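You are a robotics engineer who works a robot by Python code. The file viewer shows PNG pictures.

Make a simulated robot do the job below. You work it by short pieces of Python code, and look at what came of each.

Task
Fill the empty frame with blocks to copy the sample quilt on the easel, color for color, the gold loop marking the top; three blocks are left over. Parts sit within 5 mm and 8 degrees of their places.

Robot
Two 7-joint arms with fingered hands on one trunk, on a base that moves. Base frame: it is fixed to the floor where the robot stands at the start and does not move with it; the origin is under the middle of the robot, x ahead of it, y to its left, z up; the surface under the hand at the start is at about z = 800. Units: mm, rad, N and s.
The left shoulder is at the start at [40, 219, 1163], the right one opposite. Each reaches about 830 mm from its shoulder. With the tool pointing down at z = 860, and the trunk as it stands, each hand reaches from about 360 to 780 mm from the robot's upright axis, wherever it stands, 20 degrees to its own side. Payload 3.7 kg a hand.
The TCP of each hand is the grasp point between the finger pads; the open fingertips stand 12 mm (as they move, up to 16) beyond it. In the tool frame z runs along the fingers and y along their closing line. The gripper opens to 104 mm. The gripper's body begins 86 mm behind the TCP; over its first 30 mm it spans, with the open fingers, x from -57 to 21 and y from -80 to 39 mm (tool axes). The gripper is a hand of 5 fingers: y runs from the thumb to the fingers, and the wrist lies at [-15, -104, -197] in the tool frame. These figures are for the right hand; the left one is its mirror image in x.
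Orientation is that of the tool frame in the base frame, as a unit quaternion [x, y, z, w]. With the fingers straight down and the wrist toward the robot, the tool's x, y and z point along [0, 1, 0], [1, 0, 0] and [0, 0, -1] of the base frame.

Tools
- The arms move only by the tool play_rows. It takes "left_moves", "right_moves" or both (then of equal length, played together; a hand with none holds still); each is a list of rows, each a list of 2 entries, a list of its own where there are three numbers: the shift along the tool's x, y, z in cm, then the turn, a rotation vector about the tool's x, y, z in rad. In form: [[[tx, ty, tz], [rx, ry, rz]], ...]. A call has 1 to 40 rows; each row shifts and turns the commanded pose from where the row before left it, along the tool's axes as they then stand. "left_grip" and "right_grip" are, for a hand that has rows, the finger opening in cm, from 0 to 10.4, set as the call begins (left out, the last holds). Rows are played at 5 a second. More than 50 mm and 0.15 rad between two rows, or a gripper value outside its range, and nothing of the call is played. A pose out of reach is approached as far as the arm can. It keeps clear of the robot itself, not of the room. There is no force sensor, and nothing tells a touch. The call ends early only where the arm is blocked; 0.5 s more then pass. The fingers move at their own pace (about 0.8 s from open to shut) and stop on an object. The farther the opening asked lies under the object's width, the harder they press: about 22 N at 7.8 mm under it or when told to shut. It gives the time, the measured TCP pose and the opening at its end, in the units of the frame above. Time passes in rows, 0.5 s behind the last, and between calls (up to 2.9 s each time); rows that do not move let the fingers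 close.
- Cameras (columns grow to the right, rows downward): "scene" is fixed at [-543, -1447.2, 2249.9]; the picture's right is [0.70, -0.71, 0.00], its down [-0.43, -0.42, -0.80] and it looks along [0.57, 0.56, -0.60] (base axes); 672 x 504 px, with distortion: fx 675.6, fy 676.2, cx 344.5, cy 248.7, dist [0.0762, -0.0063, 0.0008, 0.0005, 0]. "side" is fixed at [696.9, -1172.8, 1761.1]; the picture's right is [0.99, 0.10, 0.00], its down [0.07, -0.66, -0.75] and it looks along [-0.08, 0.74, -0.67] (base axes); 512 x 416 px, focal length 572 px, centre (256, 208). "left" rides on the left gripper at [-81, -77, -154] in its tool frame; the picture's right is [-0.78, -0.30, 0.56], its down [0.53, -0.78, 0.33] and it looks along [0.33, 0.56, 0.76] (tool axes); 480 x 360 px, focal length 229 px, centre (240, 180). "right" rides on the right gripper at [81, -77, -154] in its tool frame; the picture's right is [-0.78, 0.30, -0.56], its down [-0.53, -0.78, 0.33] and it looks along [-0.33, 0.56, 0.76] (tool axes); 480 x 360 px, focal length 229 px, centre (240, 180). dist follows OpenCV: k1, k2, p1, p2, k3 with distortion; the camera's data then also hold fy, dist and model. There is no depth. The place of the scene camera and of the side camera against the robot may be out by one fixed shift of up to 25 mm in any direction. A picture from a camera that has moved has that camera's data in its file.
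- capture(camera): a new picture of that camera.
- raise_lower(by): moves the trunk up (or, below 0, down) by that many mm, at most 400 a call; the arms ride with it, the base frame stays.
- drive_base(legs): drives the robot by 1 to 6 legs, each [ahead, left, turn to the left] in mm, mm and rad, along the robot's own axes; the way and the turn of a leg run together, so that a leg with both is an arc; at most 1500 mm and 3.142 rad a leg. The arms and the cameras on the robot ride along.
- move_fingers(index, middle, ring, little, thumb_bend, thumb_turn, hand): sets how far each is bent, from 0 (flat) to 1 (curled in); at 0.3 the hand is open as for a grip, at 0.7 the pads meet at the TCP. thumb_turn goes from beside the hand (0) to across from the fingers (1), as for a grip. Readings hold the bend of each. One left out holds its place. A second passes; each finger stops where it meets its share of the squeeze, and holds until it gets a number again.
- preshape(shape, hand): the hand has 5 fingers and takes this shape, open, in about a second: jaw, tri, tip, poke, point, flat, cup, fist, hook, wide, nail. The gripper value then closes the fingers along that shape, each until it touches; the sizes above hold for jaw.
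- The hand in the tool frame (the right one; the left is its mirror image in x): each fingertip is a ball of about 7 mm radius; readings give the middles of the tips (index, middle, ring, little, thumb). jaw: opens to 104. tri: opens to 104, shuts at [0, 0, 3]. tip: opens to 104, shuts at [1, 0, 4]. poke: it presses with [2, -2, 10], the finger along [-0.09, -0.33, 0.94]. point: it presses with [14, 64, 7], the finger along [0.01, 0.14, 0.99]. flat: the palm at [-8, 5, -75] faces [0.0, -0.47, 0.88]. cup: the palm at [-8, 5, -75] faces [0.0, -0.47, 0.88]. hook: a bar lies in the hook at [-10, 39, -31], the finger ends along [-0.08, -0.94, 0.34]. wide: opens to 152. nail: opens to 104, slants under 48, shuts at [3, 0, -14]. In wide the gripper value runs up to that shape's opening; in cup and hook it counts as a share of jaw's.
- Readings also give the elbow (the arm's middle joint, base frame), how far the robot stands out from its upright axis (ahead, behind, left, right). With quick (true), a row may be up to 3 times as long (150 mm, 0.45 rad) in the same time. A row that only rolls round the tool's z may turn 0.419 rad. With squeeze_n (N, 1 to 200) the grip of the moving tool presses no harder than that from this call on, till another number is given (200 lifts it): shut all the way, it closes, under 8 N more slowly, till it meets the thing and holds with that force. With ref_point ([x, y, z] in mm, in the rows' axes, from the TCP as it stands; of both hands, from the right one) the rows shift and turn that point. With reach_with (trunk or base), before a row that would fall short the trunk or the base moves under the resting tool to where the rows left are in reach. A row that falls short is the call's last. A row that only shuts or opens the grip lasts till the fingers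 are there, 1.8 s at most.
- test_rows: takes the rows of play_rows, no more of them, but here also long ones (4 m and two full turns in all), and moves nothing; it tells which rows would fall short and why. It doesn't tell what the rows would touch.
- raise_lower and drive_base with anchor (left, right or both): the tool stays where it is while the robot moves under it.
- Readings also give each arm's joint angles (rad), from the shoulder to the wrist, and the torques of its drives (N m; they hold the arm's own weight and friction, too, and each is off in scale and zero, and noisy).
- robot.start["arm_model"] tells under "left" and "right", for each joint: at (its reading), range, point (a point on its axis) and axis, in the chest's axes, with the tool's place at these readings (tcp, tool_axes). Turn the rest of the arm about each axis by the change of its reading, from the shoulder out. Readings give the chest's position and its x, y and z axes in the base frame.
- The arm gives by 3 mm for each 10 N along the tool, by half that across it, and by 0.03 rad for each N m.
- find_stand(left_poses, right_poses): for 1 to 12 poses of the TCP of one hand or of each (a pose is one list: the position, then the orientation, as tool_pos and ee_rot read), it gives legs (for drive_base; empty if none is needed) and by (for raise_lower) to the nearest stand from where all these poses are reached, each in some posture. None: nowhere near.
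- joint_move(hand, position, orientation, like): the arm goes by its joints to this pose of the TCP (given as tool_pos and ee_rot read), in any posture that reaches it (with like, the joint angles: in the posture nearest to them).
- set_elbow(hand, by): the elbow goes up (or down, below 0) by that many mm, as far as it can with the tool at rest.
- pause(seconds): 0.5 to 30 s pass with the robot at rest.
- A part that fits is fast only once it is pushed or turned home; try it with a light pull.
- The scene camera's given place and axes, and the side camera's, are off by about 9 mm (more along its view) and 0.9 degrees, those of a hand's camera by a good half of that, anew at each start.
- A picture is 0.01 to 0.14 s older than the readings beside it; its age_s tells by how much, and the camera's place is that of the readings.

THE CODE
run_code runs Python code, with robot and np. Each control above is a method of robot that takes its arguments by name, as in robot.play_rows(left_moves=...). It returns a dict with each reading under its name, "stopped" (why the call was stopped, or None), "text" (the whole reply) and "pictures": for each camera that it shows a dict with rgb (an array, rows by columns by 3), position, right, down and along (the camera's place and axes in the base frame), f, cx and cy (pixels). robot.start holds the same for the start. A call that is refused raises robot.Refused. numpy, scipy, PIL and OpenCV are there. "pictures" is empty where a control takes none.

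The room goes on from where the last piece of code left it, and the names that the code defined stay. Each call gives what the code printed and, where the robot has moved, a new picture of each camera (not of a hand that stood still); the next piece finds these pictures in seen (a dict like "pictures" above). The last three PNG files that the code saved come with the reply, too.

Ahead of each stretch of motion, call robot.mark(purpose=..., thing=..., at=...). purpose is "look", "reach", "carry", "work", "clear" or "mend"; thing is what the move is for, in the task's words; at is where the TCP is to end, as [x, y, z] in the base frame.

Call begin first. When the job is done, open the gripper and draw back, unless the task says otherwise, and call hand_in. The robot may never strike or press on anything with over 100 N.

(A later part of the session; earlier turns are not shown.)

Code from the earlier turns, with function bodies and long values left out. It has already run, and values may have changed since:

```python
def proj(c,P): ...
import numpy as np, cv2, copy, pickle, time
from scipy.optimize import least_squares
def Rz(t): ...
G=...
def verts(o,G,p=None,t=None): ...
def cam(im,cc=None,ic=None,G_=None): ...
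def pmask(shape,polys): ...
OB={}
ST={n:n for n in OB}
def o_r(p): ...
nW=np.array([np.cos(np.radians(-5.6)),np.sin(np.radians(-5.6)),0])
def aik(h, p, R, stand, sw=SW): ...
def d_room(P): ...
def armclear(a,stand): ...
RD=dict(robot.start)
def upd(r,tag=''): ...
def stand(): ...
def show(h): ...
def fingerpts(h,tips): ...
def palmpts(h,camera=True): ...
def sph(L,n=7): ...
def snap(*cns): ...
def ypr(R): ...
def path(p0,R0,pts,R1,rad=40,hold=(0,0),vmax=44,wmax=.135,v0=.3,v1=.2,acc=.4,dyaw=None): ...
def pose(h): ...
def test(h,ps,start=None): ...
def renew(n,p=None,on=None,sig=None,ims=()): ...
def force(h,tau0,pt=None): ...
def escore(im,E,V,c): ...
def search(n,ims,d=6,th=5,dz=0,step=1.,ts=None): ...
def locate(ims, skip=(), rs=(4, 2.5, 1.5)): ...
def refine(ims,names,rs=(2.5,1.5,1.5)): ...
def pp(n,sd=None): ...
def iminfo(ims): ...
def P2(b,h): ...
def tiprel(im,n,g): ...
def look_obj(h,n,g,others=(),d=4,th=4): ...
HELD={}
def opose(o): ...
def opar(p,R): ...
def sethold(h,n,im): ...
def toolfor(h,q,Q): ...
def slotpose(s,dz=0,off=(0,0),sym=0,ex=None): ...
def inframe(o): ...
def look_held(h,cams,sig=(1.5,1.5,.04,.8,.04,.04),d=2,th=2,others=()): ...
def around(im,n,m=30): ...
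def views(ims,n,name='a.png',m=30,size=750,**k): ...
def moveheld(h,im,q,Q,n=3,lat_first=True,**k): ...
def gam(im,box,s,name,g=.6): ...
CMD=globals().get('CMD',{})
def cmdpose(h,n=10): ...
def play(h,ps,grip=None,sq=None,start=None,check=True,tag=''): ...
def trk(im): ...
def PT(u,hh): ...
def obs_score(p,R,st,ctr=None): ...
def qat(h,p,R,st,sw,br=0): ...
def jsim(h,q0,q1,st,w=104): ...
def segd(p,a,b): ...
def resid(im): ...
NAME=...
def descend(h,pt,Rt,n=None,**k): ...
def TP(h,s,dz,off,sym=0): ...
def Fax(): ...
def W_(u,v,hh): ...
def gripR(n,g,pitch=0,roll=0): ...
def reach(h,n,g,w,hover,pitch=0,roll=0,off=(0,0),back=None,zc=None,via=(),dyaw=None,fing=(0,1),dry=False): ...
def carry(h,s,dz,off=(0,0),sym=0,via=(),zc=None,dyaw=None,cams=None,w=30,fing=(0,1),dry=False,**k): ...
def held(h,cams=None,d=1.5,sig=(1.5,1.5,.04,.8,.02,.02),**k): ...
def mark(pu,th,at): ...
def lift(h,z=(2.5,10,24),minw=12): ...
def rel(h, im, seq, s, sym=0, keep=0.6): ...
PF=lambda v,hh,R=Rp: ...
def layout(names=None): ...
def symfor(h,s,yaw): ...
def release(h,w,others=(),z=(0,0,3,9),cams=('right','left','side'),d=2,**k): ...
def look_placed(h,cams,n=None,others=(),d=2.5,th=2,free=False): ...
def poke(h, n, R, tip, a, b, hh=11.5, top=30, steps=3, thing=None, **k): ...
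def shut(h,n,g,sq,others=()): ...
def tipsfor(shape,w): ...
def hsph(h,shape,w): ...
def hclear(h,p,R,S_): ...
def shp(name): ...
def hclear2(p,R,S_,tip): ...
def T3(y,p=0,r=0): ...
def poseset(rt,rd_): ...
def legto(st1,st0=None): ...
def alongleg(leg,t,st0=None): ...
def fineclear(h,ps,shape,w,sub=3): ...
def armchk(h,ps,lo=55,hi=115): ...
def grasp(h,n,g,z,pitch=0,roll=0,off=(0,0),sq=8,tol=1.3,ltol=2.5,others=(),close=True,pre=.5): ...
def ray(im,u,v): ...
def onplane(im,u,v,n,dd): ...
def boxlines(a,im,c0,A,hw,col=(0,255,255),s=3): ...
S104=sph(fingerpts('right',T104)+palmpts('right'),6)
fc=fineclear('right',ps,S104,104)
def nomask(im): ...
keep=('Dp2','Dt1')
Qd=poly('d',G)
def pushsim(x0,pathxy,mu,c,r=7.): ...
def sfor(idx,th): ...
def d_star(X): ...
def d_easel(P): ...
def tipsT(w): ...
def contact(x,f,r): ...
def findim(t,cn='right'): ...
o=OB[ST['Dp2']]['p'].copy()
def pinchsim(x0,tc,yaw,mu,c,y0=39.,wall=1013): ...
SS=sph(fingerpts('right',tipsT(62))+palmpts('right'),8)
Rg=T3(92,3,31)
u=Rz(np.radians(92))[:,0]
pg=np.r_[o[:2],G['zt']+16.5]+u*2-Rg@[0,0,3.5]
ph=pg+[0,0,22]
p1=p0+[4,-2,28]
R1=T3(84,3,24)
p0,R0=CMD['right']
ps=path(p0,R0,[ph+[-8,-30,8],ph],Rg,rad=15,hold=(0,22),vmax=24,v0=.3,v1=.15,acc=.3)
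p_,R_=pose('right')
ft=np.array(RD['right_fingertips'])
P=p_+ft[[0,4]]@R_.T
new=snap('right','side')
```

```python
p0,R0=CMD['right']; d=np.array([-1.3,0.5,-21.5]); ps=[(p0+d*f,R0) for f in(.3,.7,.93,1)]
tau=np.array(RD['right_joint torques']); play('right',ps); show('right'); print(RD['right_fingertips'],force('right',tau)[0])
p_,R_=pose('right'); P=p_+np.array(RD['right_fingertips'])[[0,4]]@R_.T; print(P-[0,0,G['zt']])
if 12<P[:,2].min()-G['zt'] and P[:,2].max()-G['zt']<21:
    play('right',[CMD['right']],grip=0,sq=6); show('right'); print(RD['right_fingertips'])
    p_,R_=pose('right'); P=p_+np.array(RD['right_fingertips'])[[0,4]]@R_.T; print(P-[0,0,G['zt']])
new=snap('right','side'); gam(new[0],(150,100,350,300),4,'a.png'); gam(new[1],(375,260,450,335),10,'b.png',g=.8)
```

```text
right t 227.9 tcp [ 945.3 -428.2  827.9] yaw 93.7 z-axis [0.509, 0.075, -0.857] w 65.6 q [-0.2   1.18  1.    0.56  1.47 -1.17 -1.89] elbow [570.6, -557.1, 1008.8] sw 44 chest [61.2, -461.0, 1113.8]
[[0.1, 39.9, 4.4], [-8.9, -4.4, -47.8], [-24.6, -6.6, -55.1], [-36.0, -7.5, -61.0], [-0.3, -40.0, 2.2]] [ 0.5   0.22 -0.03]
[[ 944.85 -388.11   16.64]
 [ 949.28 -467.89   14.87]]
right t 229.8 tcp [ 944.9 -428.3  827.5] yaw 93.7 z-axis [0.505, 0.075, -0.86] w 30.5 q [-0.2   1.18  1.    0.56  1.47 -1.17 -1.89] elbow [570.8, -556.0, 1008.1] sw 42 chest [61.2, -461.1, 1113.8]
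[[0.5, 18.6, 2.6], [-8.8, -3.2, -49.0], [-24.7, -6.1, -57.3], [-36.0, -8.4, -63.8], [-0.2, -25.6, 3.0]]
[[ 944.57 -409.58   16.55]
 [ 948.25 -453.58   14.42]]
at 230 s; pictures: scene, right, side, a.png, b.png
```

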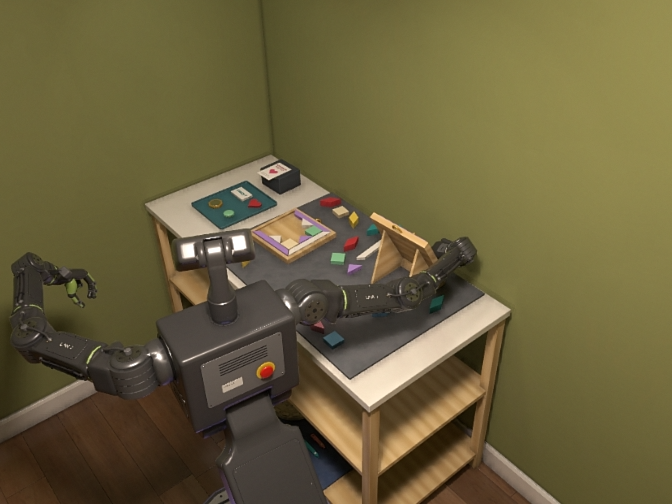

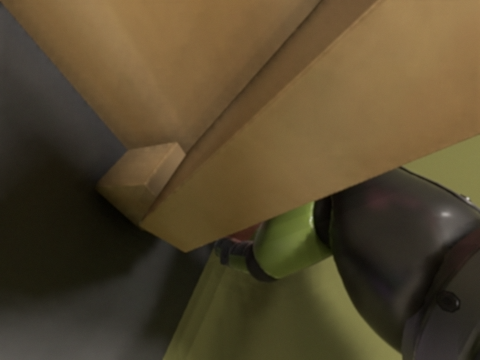

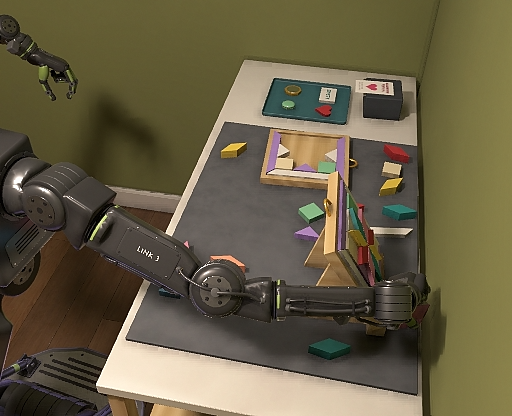

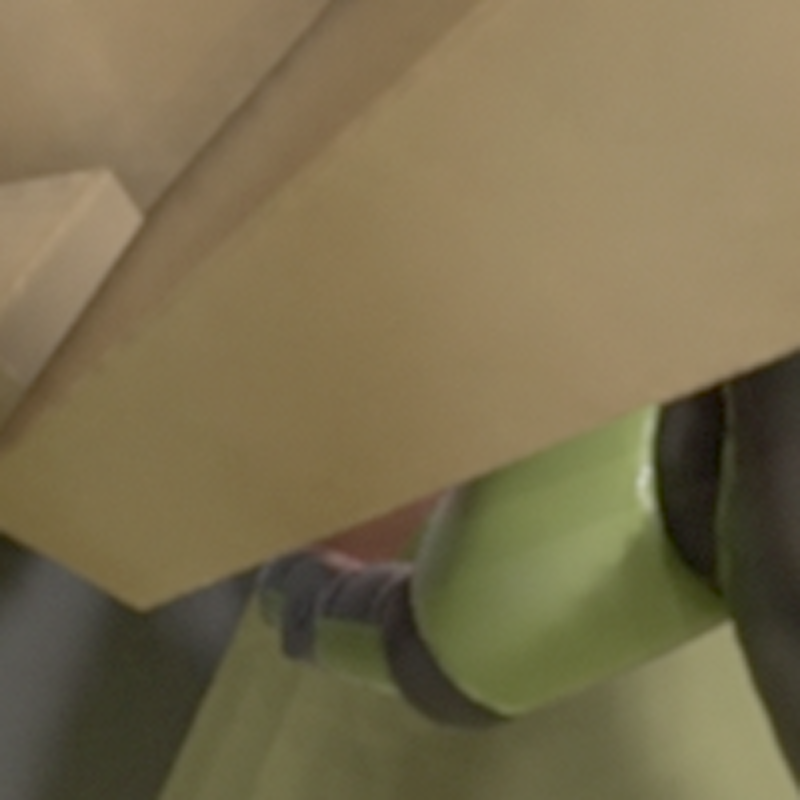

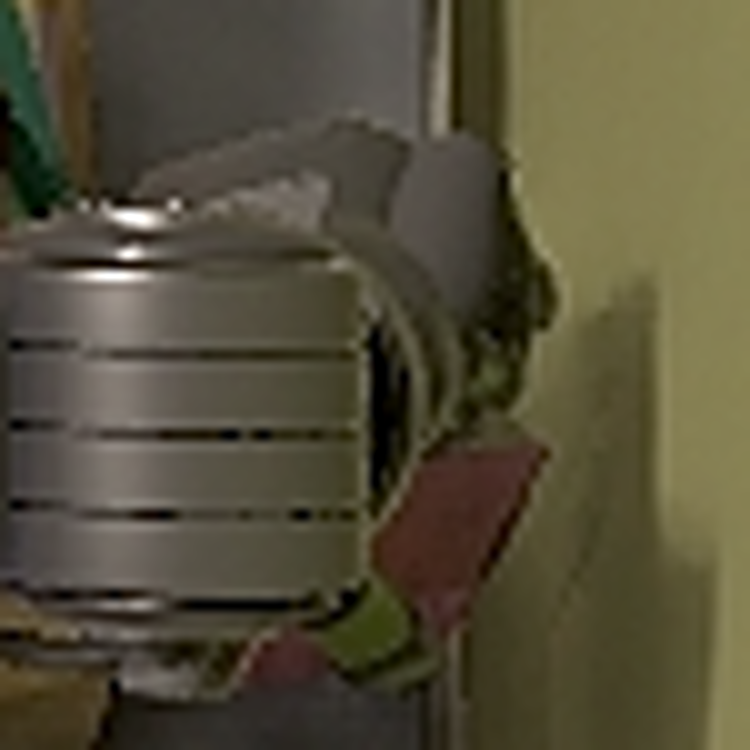

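```python
p0,R0=CMD['right']; D=np.array([[-.5,-2,1.5],[-1.5,-9,3],[-3.5,-24,3.5],[-8,-46,4],[-16,-70,4.5],[-28,-92,5],[-42,-106,5.5],[-50,-112,6]])
ps=[(p0+d,T3(92-4*f,3,31)) for d,f in zip(D,(0,0,0,.2,.5,.8,.95,1))]; S30=sph(fingerpts('right',tipsT(31))+palmpts('right'),8)
fc=fineclear('right',[(p+[-1,0,-1],R) for p,R in ps],S30,31); print(fc); armchk('right',ps,30,110); assert fc[0].min()>5
mark('carry',NAME['Dp'],ps[-1][0]); play('right',ps); show('right'); print(RD['right_fingertips'])
new=snap('right','side'); gam(new[0],(150,100,350,300),4,'a.png'); gam(new[1],(360,310,435,385),10,'b.png',g=.8)
```

```text
(array([ 2. , 11.7]), array([6.67, 0.  ]))
[(597, 16), (596, 23), (597, 36), (594, 55), (589, 64), (580, 76), (569, 72), (563, 66)]
Traceback (most recent call last):
  File "code137", line 3, in <module>
    fc=fineclear('right',[(p+[-1,0,-1],R) for p,R in ps],S30,31); print(fc); armchk('right',ps,30,110); assert fc[0].min()>5
                                                                                                               ^^^^^^^^^^^^^
AssertionError
at 230 s; pictures: none, as the robot has not moved
```

```python
D=np.array([[-.5,-2,1.5],[-1.2,-9,3],[-2.5,-24,3.5],[-5,-48,4],[-9,-76,4.5],[-15,-102,5],[-23,-120,5.5],[-28,-127,6]])
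ps=[(p0+d,T3(92-10*f,3,31)) for d,f in zip(D,(0,0,.05,.2,.45,.72,.92,1))]
fc=fineclear('right',[(p+[-1,0,-1],R) for p,R in ps],S30,31); print(fc); armchk('right',ps,30,110); assert fc[0].min()>5
mark('carry',NAME['Dp'],ps[-1][0]); play('right',ps); show('right'); print(RD['right_fingertips'])
new=snap('right','side'); gam(new[0],(150,100,350,300),4,'a.png'); gam(new[1],(360,310,435,385),10,'b.png',g=.8)
```

```text
(array([ 7.6, 11.5]), array([0.67, 3.67]))
[(597, 16), (597, 23), (596, 35), (595, 55), (591, 61), (586, 70), (579, 80), (575, 78)]
right t 231.9 tcp [ 919.4 -555.6  834.3] yaw 83.8 z-axis [0.513, -0.012, -0.858] w 28.1 q [-0.63  0.98  1.48  0.81  1.43 -1.21 -1.78] elbow [527.9, -629.1, 982.9] sw 40 chest [62.1, -461.4, 1114.6]
[[0.0, 19.1, 4.0], [-8.5, -1.8, -59.2], [-25.1, -3.9, -66.5], [-36.8, -5.3, -71.2], [-0.2, -24.4, 2.4]]
at 232 s; pictures: scene, right, side, a.png, b.png
```

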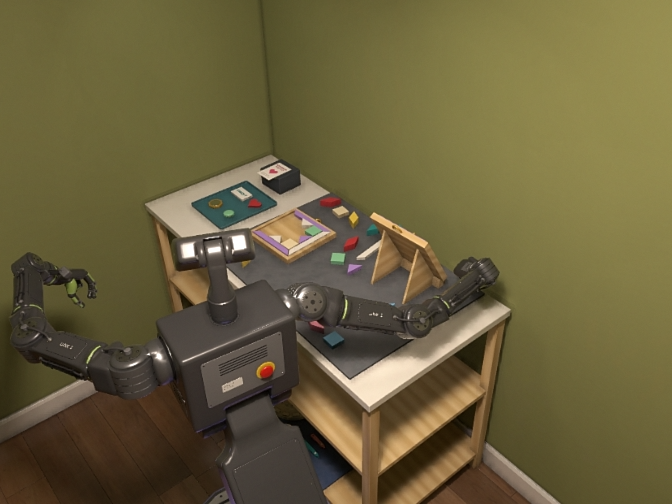

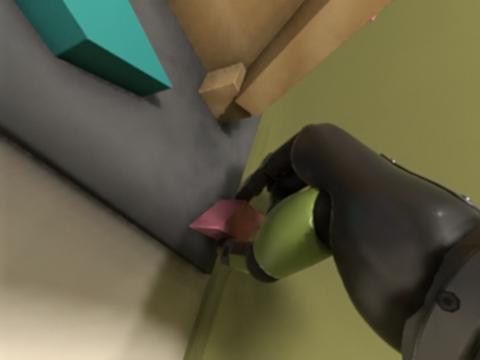

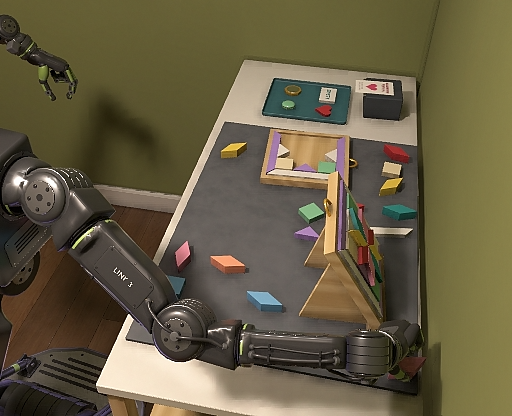

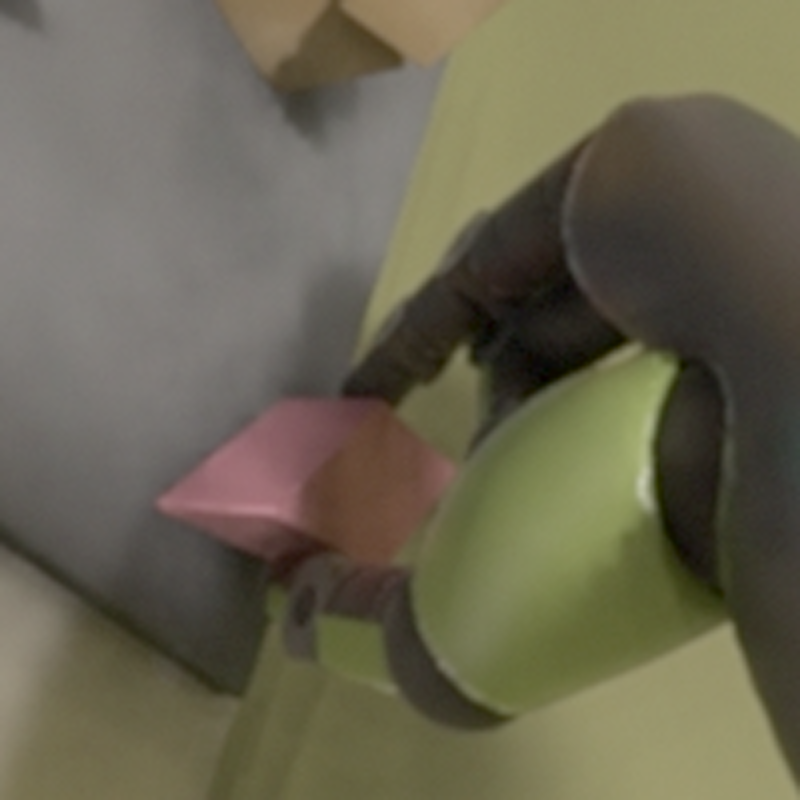

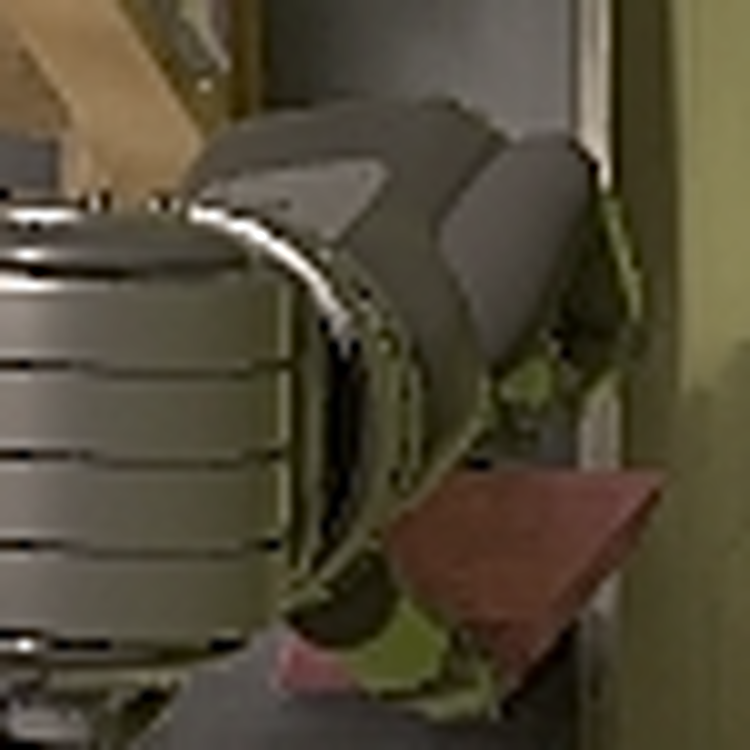

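```python
im=new[0]; nomask(im); im['mask']&=~pmask(im['mask'].shape,[[(190,226),(222,198),(250,198),(265,216),(250,240),(225,240)]])
for m in list(im['state']):
    if m not in keep: im['state'].pop(m)
p_,R_=pose('right'); renew('Dp2',p=np.array([924,-558,np.radians(21),G['zt']+6,0,0]),on='free',sig=[4,4,.15,2,.12,.12],ims=new)
locate(new[:1],skip=('Dp2',))
# corner picks from the two pictures
k=ST['Dp2']; obs=[(0,(160,505),4,(150,100),2+4),(0,(300,510),4,(150,100),2),(0,(385,402),4,(150,100),1),(0,(285,400),4,(150,100),1+4),(0,(460,472),4,(150,100),0),(1,(668,474),10,(360,310),0),(1,(280,655),10,(360,310),2)]
def resid(x):
    V=verts(OB[k],G,x); r=[]
    for i,uv,s,o0,j in obs: r+=list(proj(cam(new[i]),V[j])-(np.array(o0)+(np.array(uv)+.5)/s-.5))
    return np.r_[r,(x-OB[k]['p0'])/OB[k]['sig']*.7]
s_=least_squares(resid,OB[k]['p']); OB[k]['p']=s_.x; print(s_.fun.round(1)); pp('Dp2'); OB[k]['p0']=s_.x.copy(); OB[k]['sig']=np.array([2,2,.05,1.5,.05,.05]); sd=refine(new,['Dp2'],rs=(1.5,1.5)); pp('Dp2',sd); print(verts(OB[k],G)[4:]-[0,0,G['zt']]); views(new,'Dp2','v1.png',m=20); sethold('right','Dp2',im); trk(im); print(HELD['right']['t'])
```

```text
[ 1.2  0.5 -2.7  0.8  1.1 -0.4  0.1  0.3 -1.1  0.1 -0.2 -0.   1.  -5.  -0.7 -0.2  0.6  1.  -0.1  0.3]
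Dp2 xy 919.82 -559.25 th 28.38 z 818.19 tilt -1.28 3.08
Dp2 xy 920.63 -558.64 th 28.35 z 816.95 tilt 0.06 1.70  sd [0.88, 0.69, 0.78, 0.79, 1.24, 0.96]
[[ 957.35 -538.82    6.51]
 [ 912.42 -543.43    7.84]
 [ 883.91 -578.47    8.65]
 [ 928.83 -573.86    7.33]]
  est [ 918.97 -556.14  834.71] [82.05  3.31 30.78] track err [ 0.4   0.09 -0.65] [0.29 0.18 0.21]
[ 7.38 -3.19 16.12]
at 232 s; pictures: v1.png
```

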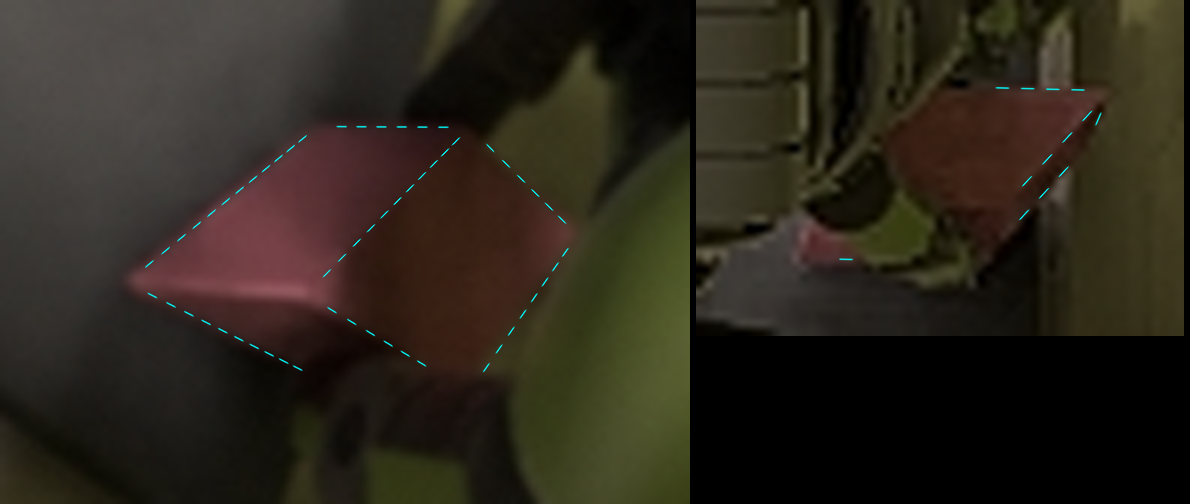

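```python
p0,R0=CMD['right']
for xy,th in(((884,-562),13),((880,-564),13),((888,-562),15)):
    pt,Rt=toolfor('right',np.r_[xy,G['zt']+1.2],Rz(np.radians(th))); print(xy,th,np.degrees(ypr(Rt)),hclear('right',pt,Rt,sph(fingerpts('right',tipsT(50))+palmpts('right'),8)))
pt,Rt=toolfor('right',np.r_[884,-563,G['zt']+1.2],Rz(np.radians(14)))
ps=path(p0,R0,[np.r_[pt[:2],p0[2]],pt],Rt,rad=6,hold=(0,5),vmax=16,v0=.4,v1=.2); fc=fineclear('right',ps,S30,31); print(len(ps),fc); armchk('right',ps,30,110); assert fc[0].min()>5
mark('carry',NAME['Dp'],pt); play('right',ps); print(RD['right_width'])
p0,R0=CMD['right']; mark('clear',NAME['Dp'],p0+[0,0,10]); play('right',[(p0+[0,0,x],R0) for x in(0,0,3,10)],grip=50); show('right'); HELD.pop('right')
new=snap('right','side'); im=new[0]; nomask(im)
for m in list(im['state']):
    if m not in keep: im['state'].pop(m)
renew('Dp2',p=np.array([884,-563,np.radians(14),0,0,0]),on='mat',ims=new); locate(new[:1],skip=('Dp2',)); search('Dp2',new,4,10); sd=refine(new,['Dp2']); pp('Dp2',sd); trk(im); views(new,'Dp2','v1.png',m=25)
```

```text
(884, -562) 13 [66.59  3.52 32.47] (np.float64(10.913281237409269), np.float64(55.45669009730443), np.float64(19.50427345886419))
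(880, -564) 13 [66.59  3.52 32.47] (np.float64(12.93012856747248), np.float64(59.22361867604343), np.float64(19.50427345886419))
(888, -562) 15 [68.59  3.52 32.47] (np.float64(11.60310065792973), np.float64(52.08572638160126), np.float64(19.50427345886419))
5 (array([15.8, 24.2]), array([4.33, 0.  ]))
[(565, 68), (544, 49), (518, 31), (510, 23), (511, 23)]
28.2
right t 235.9 tcp [ 883.3 -559.3  835.6] yaw 69.5 z-axis [0.515, -0.148, -0.844] w 50.1 q [-0.71  0.74  1.44  1.3   1.22 -1.05 -1.28] elbow [469.3, -665.1, 942.4] sw 46 chest [61.0, -462.9, 1112.5]
Dp2 xy 884.74 -563.14 th 14.35 z -0.00 tilt 0.00 0.00  sd [0.61, 0.29, 0.68, 0.0, 0.0, 0.0]
  est [ 883.18 -559.7   835.66] [67.65  3.19 32.23] track err [ 0.67  0.31 -2.61] [-0.16  0.33 -0.12]
at 236 s; pictures: scene, right, side, v1.png
```

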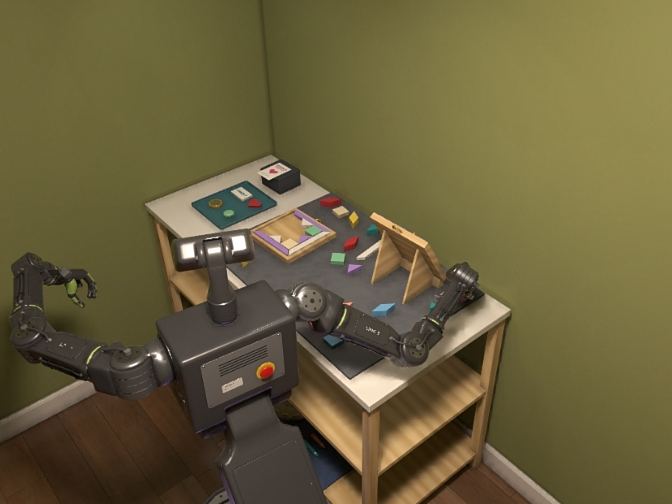

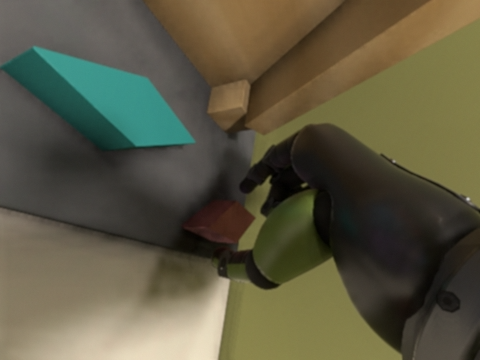

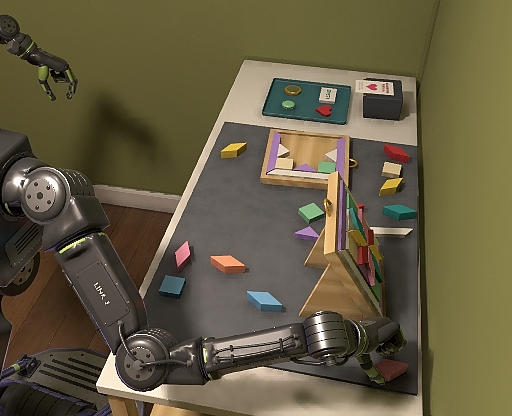

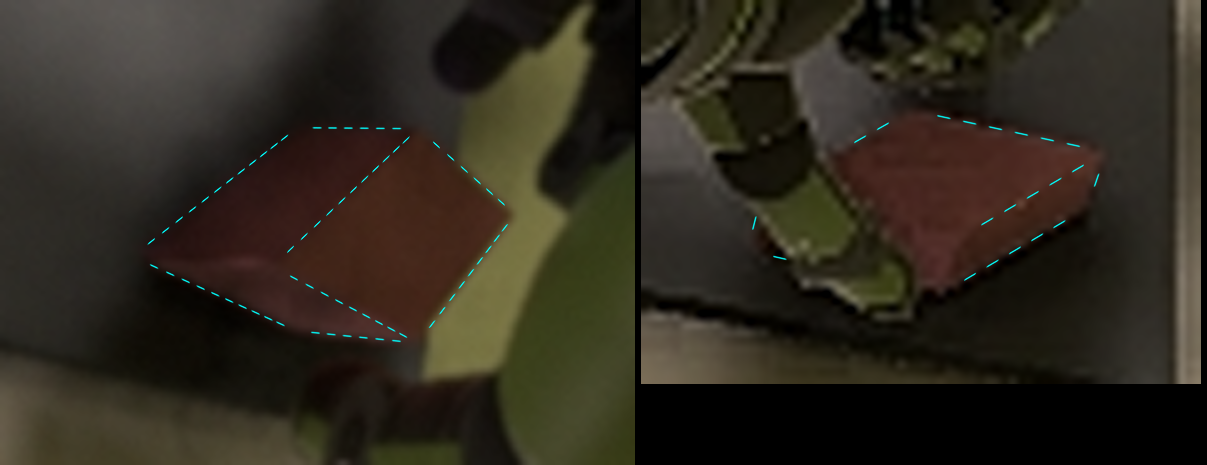

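```python
gD=-120.5; PD,RDr=4,-8
R=gripR('Dt1',gD,PD,RDr); c=np.r_[OB[ST['Dt1']]['p'][:2],G['zt']]; p0,R0=CMD['right']
ps=path(p0,R0,[p0+[-2,-3,28],c+[25,-12,62],c+[0,0,44]],R,rad=[14,20],hold=(14,8),v0=.25,v1=.12,acc=.35); S50=sph(fingerpts('right',tipsT(50))+palmpts('right'),8)
fc=fineclear('right',ps+[(c+[0,0,21],R)],S50,50); print(len(ps),fc); armchk('right',ps,38,110); assert fc[0].min()>8
print([(p-[0,0,G['zt']]).round().tolist() for p,R in ps])
mark('reach',NAME['Dt'],c+[0,0,22]); play('right',ps,grip=46); show('right'); print(RD['right_fingertips'])
im=look_obj('right','Dt1',gD,d=2,th=2); trk(im); views([im],'Dt1','v1.png',m=50)
```

```text
9 (array([ 3.2, 55.9]), array([6.33, 0.  ]))
[(506, 39), (506, 50), (507, 55), (511, 61), (517, 67), (523, 69), (525, 67), (522, 60), (519, 57)]
Traceback (most recent call last):
  File "code141", line 4, in <module>
    fc=fineclear('right',ps+[(c+[0,0,21],R)],S50,50); print(len(ps),fc); armchk('right',ps,38,110); assert fc[0].min()>8
                                                                                                           ^^^^^^^^^^^^^
AssertionError
at 236 s; pictures: none, as the robot has not moved
```

```python
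for p,R_ in ps+[(c+[0,0,21],R)]:
    W=p+S50[0]@R_.T; de=d_easel(W)-S50[1]; print((p-[0,0,G['zt']]).round(),np.degrees(ypr(R_)).round(),de.min().round(),S50[0][de.argmin()].round(),W[de.argmin()].round())
```

```text
[ 882. -561.   39.] [68.  4. 32.] 15.0 [  5.  43. -46.] [ 869. -513.  887.]
[ 875. -561.   56.] [67.  4. 29.] 19.0 [  5.  43. -46.] [ 864. -514.  905.]
[ 857. -556.   58.] [67.  4. 22.] 13.0 [  5.  43. -46.] [ 851. -511.  911.]
[ 840. -552.   60.] [67.  4. 15.] 9.0 [  5.  43. -46.] [ 840. -508.  915.]
[ 825. -547.   61.] [66.  4.  8.] 8.0 [  5.  43. -46.] [ 830. -506.  918.]
[ 808. -542.   60.] [66.  4.  1.] 5.0 [  5.  43. -46.] [ 819. -504.  918.]
[ 793. -536.   55.] [65.  4. -5.] 3.0 [  5.  43. -46.] [ 808. -500.  913.]
[ 781. -531.   47.] [65.  4. -8.] 10.0 [  6.  40. -52.] [ 798. -499.  911.]
[ 777. -529.   44.] [65.  4. -8.] 12.0 [-10.  36. -52.] [ 806. -507.  906.]
[ 777. -529.   21.] [65.  4. -8.] 20.0 [-10.  34. -57.] [ 806. -509.  887.]
at 236 s; pictures: none, as the robot has not moved
```

```python
ps=path(p0,R0,[p0+[-2,-3,24],c+[25,-29,53],c+[-1,-14,49],c+[0,0,42]],R,rad=[12,25,8],hold=(14,12),v0=.25,v1=.12,acc=.35)
fc=fineclear('right',ps+[(c+[0,0,21],R)],S50,50); print(len(ps),fc); armchk('right',ps,38,110); assert fc[0].min()>8
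print([(p-[0,0,G['zt']]).round().tolist() for p,R_ in ps])
mark('reach',NAME['Dt'],c+[0,0,22]); play('right',ps,grip=46); show('right'); print(RD['right_fingertips'])
im=look_obj('right','Dt1',gD,d=2,th=2); trk(im); views([im],'Dt1','v1.png',m=50)
```

```text
9 (array([13. , 55.9]), array([8.67, 0.  ]))
[(506, 39), (504, 47), (504, 52), (510, 57), (516, 62), (522, 65), (522, 63), (520, 58), (519, 56)]
[[882.0, -561.0, 39.0], [871.0, -562.0, 53.0], [851.0, -561.0, 53.0], [834.0, -560.0, 53.0], [817.0, -559.0, 53.0], [800.0, -555.0, 52.0], [783.0, -547.0, 50.0], [777.0, -533.0, 44.0], [777.0, -529.0, 42.0]]
right t 238.0 tcp [ 776.7 -529.6  848.7] yaw 64.9 z-axis [-0.096, 0.121, -0.988] w 45.2 q [-0.76  0.79  1.54  1.24  1.5  -1.56 -0.88] elbow [482.1, -672.4, 961.0] sw 46 chest [61.1, -462.9, 1112.6]
[[0.3, 30.0, 4.5], [-9.0, -4.0, -46.5], [-25.3, -7.1, -55.1], [-36.2, -8.5, -61.1], [0.1, -31.0, 2.8]]
[('right', [0.25, 218.0], [0.2, -0.9, -0.9, 0.0, -0.2, -0.5])]
Dt1 xy 777.13 -528.77 th -174.17 z -0.00 tilt 0.00 -0.00  sd [0.58, 0.3, 0.46, 0.0, 0.0, 0.0]
est [ 776.88 -530.45  847.85] [65.47  3.94 -7.89] tips (along pinch, left, up) [[28.6, 0.2, 36.1], [-8.8, -15.7, 82.9], [-32.4, 0.2, 33.6]]
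  est [ 776.88 -530.45  847.85] [65.47  3.94 -7.89] track err [-0.29 -1.5  -3.52] [-0.1  -0.07  0.21]
at 238 s; pictures: scene, right, side, v1.png
```

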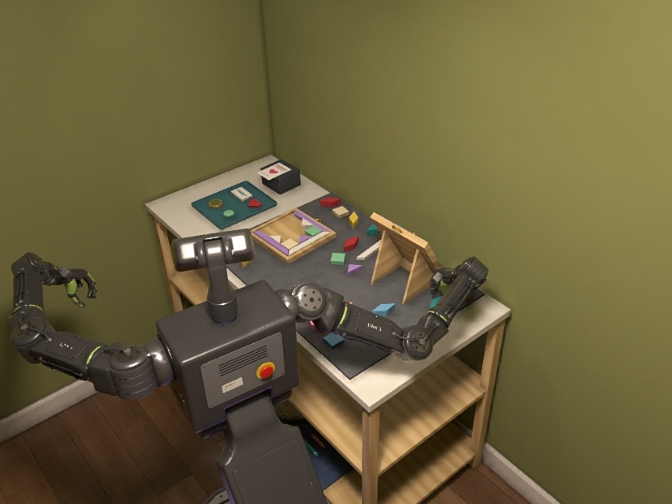

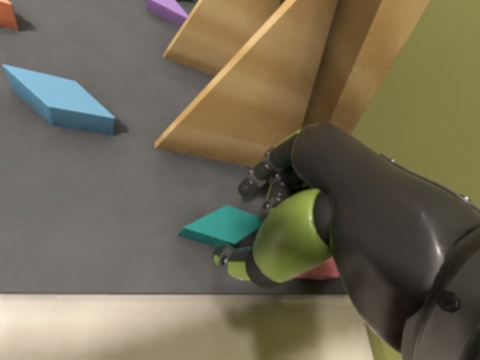

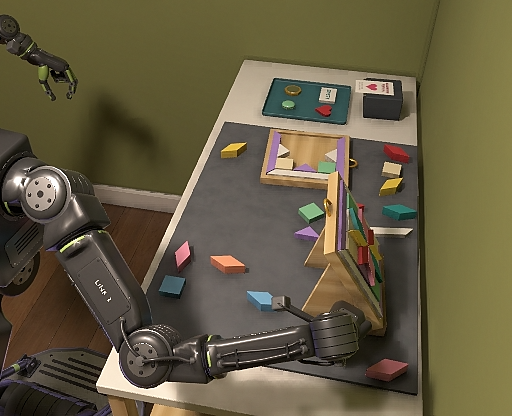

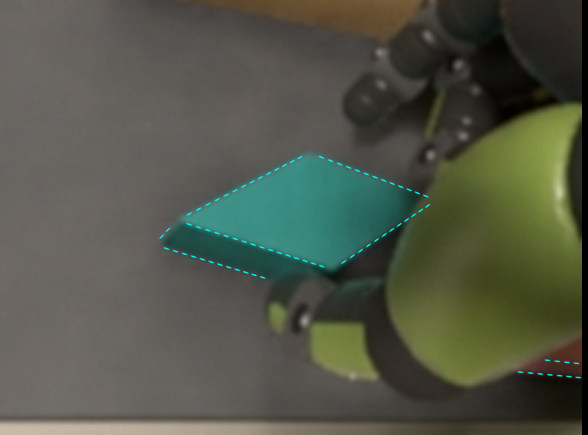

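```python
im=grasp('right','Dt1',gD,21.8,pitch=PD,roll=RDr,off=(2,-.4),sq=6,ltol=2.2,pre=.8)
views([im],'Dt1','v1.png',m=50)
```

```text
[('right', [0.17, 191.0], [-0.4, 0.0, 0.0, -0.4, -0.1, -0.1])]
Dt1 xy 776.69 -528.73 th -174.30 z -0.00 tilt 0.00 -0.00  sd [0.52, 0.33, 0.54, 0.0, 0.0, 0.0]
est [ 778.04 -525.99  831.94] [65.36  3.92 -7.87] tips (along pinch, left, up) [[33.3, 0.6, 20.2], [-4.1, -15.3, 67.0], [-27.7, 0.6, 17.7]]
  est [ 778.04 -525.99  831.94] [65.36  3.92 -7.87] track err [-0.52 -0.08 -2.04] [-0.13 -0.08  0.04]
  force [-0.14 -0.2  -0.81]
right t 240.6 tcp [ 778.5 -525.9  832.2] yaw 64.9 z-axis [-0.094, 0.121, -0.988] w 27.9 q [-0.73  0.78  1.5   1.22  1.49 -1.52 -0.9 ] elbow [480.3, -666.7, 955.0] sw 46 chest [61.1, -462.9, 1112.6]
[[0.3, 19.1, 3.5], [-8.1, -3.0, -51.2], [-24.9, -7.2, -59.4], [-36.1, -7.2, -65.1], [-0.5, -23.8, 2.8]]
[('right', [0.2, 177.0], [-0.2, 0.0, 0.1, -0.4, -0.2, 0.0])]
Dt1 xy 777.66 -527.18 th -177.63 z -0.00 tilt 0.00 -0.00  sd [0.54, 0.37, 0.65, 0.0, 0.0, 0.0]
est [ 778.25 -525.9   832.26] [65.39  3.93 -7.85] tips (along pinch, left, up) [[20.6, 1.9, 20.8], [-4.2, -15.3, 72.2], [-22.1, -1.3, 18.4]]
  in hand [-3.12 -2.96 22.53]
at 241 s; pictures: scene, right, side, v1.png
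```

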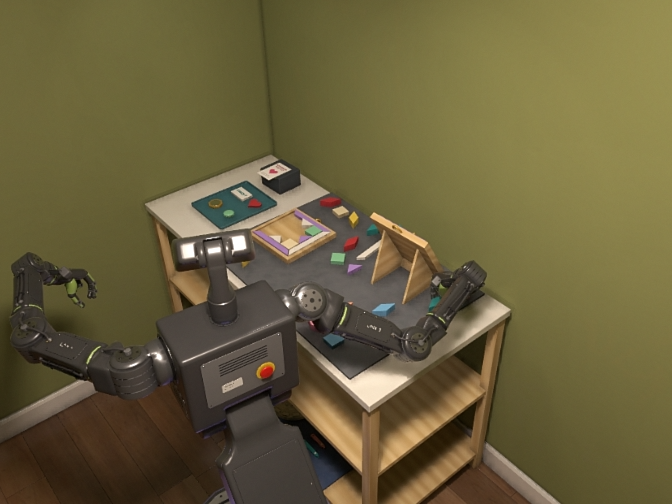

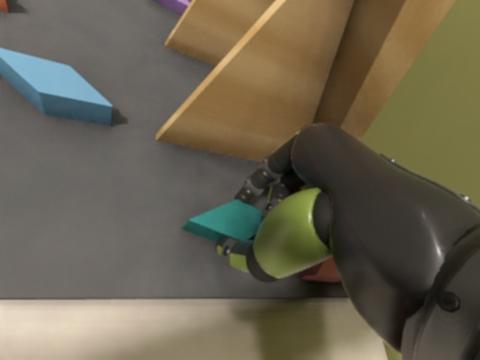

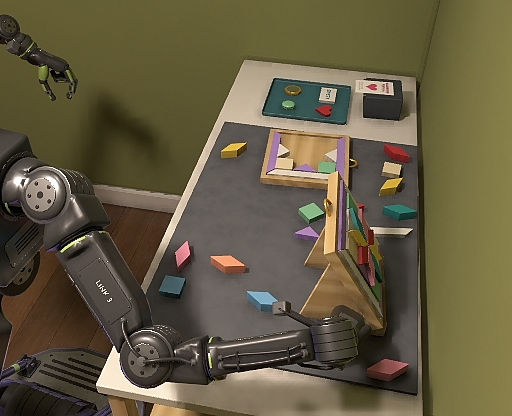

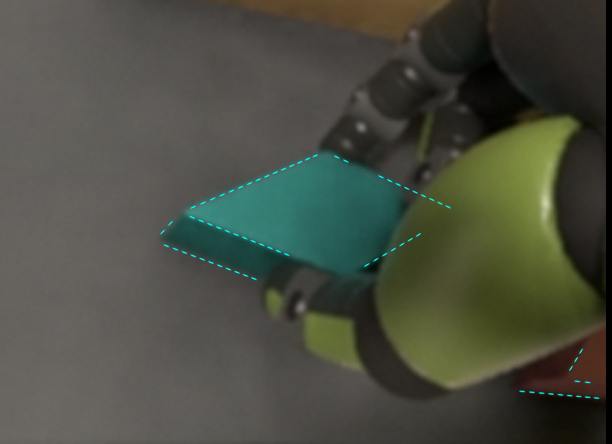

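```python
def carry(h,s,dz,off=(0,0),sym=0,via=(),zc=None,dyaw=None,cams=None,w=30,fing=(0,1),dry=False,first=(0,0),shape=None,look=True,**k):
    n=HELD[h]['n']; pt,Rt=TP(h,s,dz,off,sym); p0,R0=CMD[h]; zc=zc or max(pt[2]+18,G['zt']+66)
    pts=[np.r_[p0[:2]+np.array(first),zc]]+[np.r_[v[:2],v[2] if len(v)>2 else zc] for v in via]+[np.r_[pt[:2],zc],pt]
    ps=path(p0,R0,pts,Rt,rad=[20]+[70]*len(via)+[16],hold=(28,16),v0=.15,v1=.1,acc=.3,dyaw=dyaw)
    V=verts(OB[ST[n]],G); q,Q=opose(OB[ST[n]]); V=(V-q)@Q@HELD[h]['R'].T+HELD[h]['t']
    SS_=sph(fingerpts(h,RD[h+'_fingertips'])+palmpts(h),8); cl=fineclear(h,ps,SS_,w); co=min(d_room(p+V@R.T).min() for p,R in ps); print('rows',len(ps),'clear',cl,round(co),'to',pt,np.degrees(ypr(Rt))); armchk(h,ps,42,110)
    if dry: print(test(h,ps)[:300]); return ps
    assert cl[0].min()>5 and co>3
    mark('carry',NAME[n[:2]],TP(h,s,4,(0,0),sym)[0]); play(h,ps); show(h); print(RD[h+'_fingertips'])
    return held(h,cams,d=2,**k) if look else None
def rad(s,r,t=0):
    a=-np.radians(22.5+45*int(s[1])); return (r*np.cos(a)-t*np.sin(a),r*np.sin(a)+t*np.cos(a))
lift('right',z=(2.5,8,14),minw=24)
sy=symfor('right','D0',38); print(sy)
new=carry('right','D0',21,off=rad('D0',-3),sym=sy,via=[(640,-545),(632,-230)],zc=888,first=(-22,-18),cams=('right','side'),sig=(1.5,1.5,.04,.6,.04,.04))
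```

```text
width 27.9 [[0.3, 19.1, 3.5], [-8.0, -3.0, -57.4]] [-0.5, -23.8, 2.8]
180
rows 22 clear (array([ 13.4, 117.2]), array([0., 0.])) 48 to [748.52  66.67 868.39] [38.79  3.93 -7.85]
[(517, 56), (509, 60), (489, 60), (448, 48), (405, 38), (368, 26), (348, 15), (333, 6), (324, 2), (320, 1), (322, 1), (334, 4), (355, 9), (384, 18), (416, 28), (451, 41), (487, 57), (524, 78), (562, 98), (589, 115), (597, 112), (598, 112)]
right t 247.0 tcp [747.4  67.7 870.1] yaw 38.6 z-axis [-0.035, 0.154, -0.988] w 27.9 q [ 1.14  0.65 -0.41  0.64  0.51 -1.02  0.42] elbow [517.9, -286.8, 1025.2] sw 38 chest [60.1, -458.2, 1114.6]
[[0.3, 19.1, 3.5], [-7.2, -2.1, -58.1], [-25.2, -5.3, -64.8], [-36.6, -6.2, -70.2], [0.4, -23.5, 2.4]]
[('right', [0.32, 402.0], [0.7, 0.7, -0.2, -0.5, 0.0, 1.0]), ('side', [0.18, 370.0], [0.0, 0.0, 0.0, 0.0, 0.0, 0.0])]
Dt1 xy 746.97 67.47 th 155.50 z 846.81 tilt 1.54 -0.29  sd [0.65, 0.64, 0.77, 0.54, 1.41, 1.29]
  vs predicted [ 0.05 -0.06 -0.69 -0.21  1.39 -0.56]
  est [748.13  68.36 869.91] [39.2   3.82 -8.13] track err [-0.4   1.69  1.53] [0.15 0.27 0.42]
  in hand [-3.23 -2.98 22.73]
  bottom [[-1.3, 2.2, 22.6], [30.5, -29.9, 21.9], [75.6, -30.1, 22.1], [43.8, 2.0, 22.8]]
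at 247 s; pictures: scene, right, side, v1.png
```

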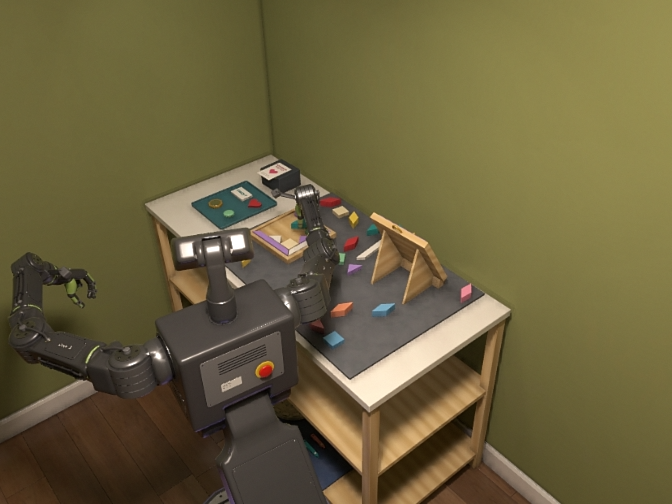

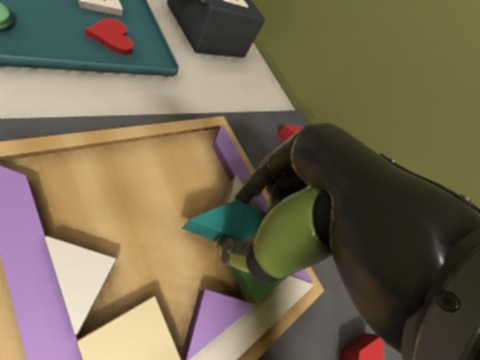

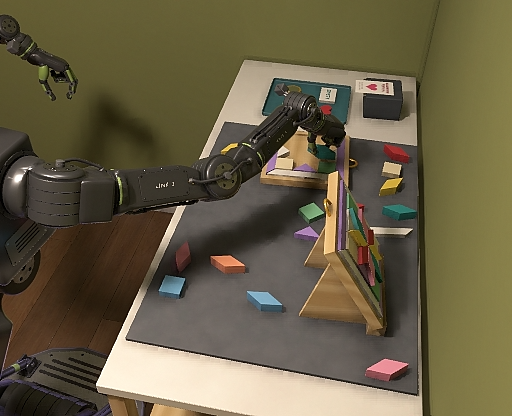

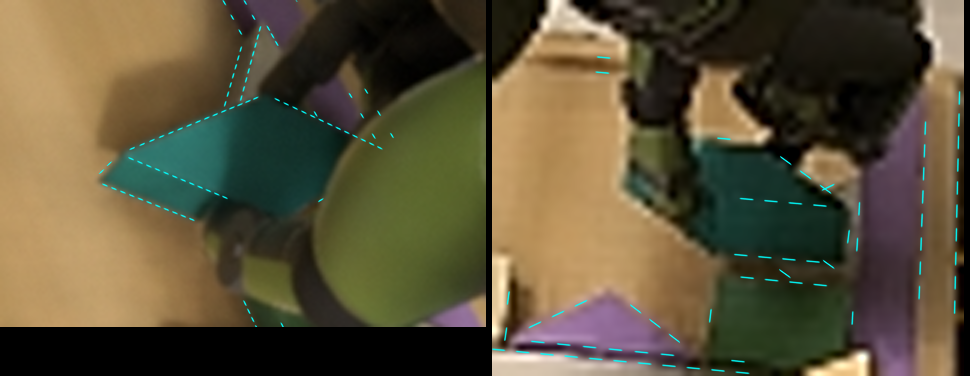

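```python
def add(a,b): return (a[0]+b[0],a[1]+b[1])
c0=(.15,.55)
ps=rel('right',new[0],[(17.5,add(rad('D0',-3),c0)),(12.5,add(rad('D0',-3),c0)),(7.5,add(rad('D0',-1.8),c0)),(4.2,add(rad('D0',-.6),c0)),(3.2,add(rad('D0',-.1),c0))],'D0',sy,keep=.6)
tau=np.array(RD['right_joint torques'])
play('right',ps); print(force('right',tau)[0]); new=held('right',cams=('right','side'),sig=(1.5,1.5,.04,.5,.03,.03))
```

```text
[-0.91 -0.37  4.28]
[('right', [0.33, 396.0], [1.1, 0.7, -0.1, -0.2, 1.5, -0.1]), ('side', [0.17, 359.0], [0.0, 0.0, 0.0, 0.0, 0.0, 0.0])]
Dt1 xy 750.06 65.02 th 157.69 z 828.14 tilt 0.13 -0.94  sd [0.61, 0.57, 0.76, 0.45, 1.13, 1.1]
  vs predicted [-0.05 -0.16  2.16 -0.08 -0.02 -0.67]
  est [751.27  66.64 851.3 ] [39.1   2.91 -7.06] track err [-0.46  1.    1.47] [ 0.29 -0.    0.18]
  in hand [-3.34 -3.12 22.8 ]
  bottom [[1.2, -1.6, 3.0], [34.2, -32.5, 3.5], [79.4, -31.0, 4.3], [46.4, -0.1, 3.8]]
at 248 s; pictures: scene, right, side, v1.png
```

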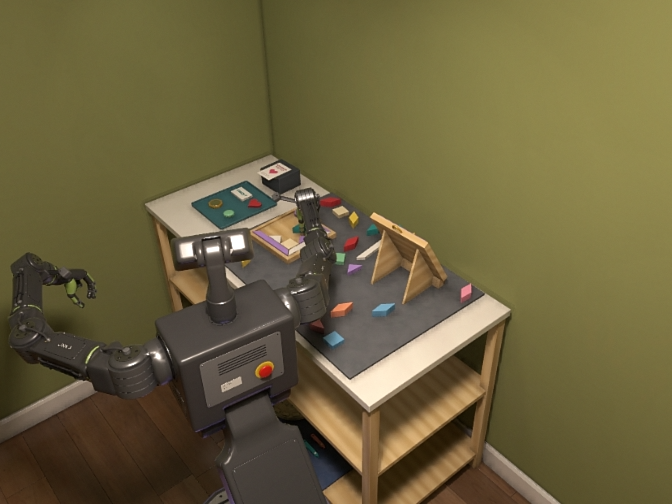

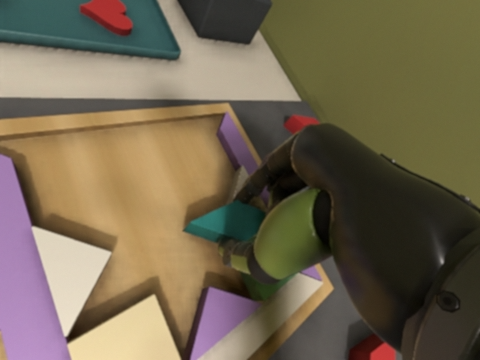

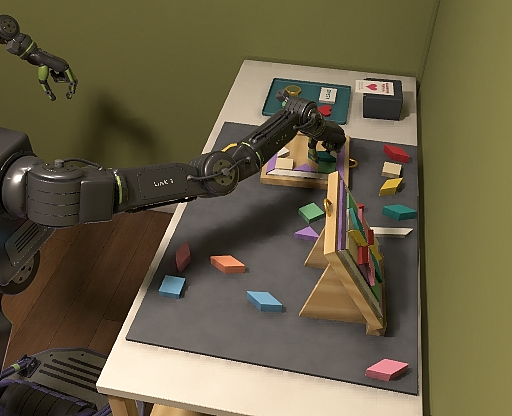

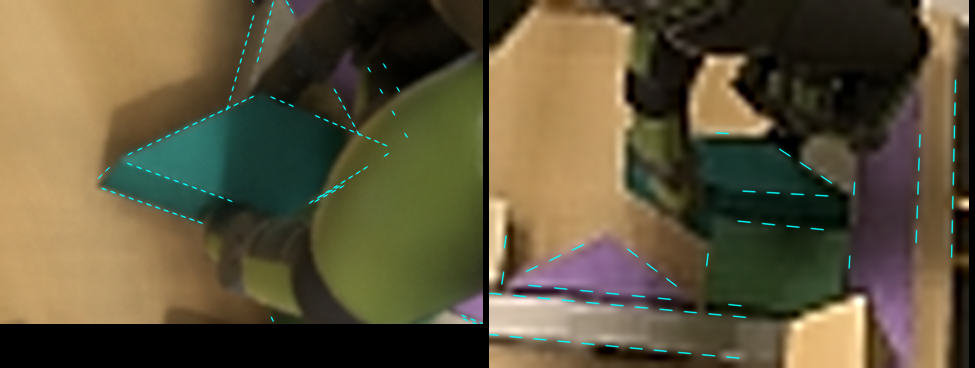

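```python
new=release('right',42,z=(0,0,4,13),cams=('right','side'),d=3)
```

```text
right t 250.3 tcp [751.3  65.6 862.1] yaw 38.7 z-axis [-0.04, 0.125, -0.991] w 43.3 q [ 1.18  0.63 -0.42  0.56  0.5  -1.01  0.39] elbow [515.5, -274.4, 1030.9] sw 36 chest [61.0, -458.0, 1113.6]
[('right', [0.35, 417.0], [1.2, -0.1, -0.1, -0.0, 1.3, -1.0]), ('side', [0.17, 369.0], [0.0, 0.0, 0.0, 0.0, 0.0, 0.0])]
Dt1 xy 747.94 64.75 th 156.89 z -0.00 tilt 0.00 -0.00  sd [0.36, 0.26, 0.5, 0.0, 0.0, 0.0]
Dt1 [[-0.7, -1.4], [31.9, -32.7], [77.1, -31.8], [44.5, -0.5]]
  est [752.52  65.54 862.  ] [39.06  2.66 -6.88] track err [ 0.79 -0.1  -0.83] [-0.01  0.08  0.17]
at 250 s; pictures: scene, right, side, v1.png
```

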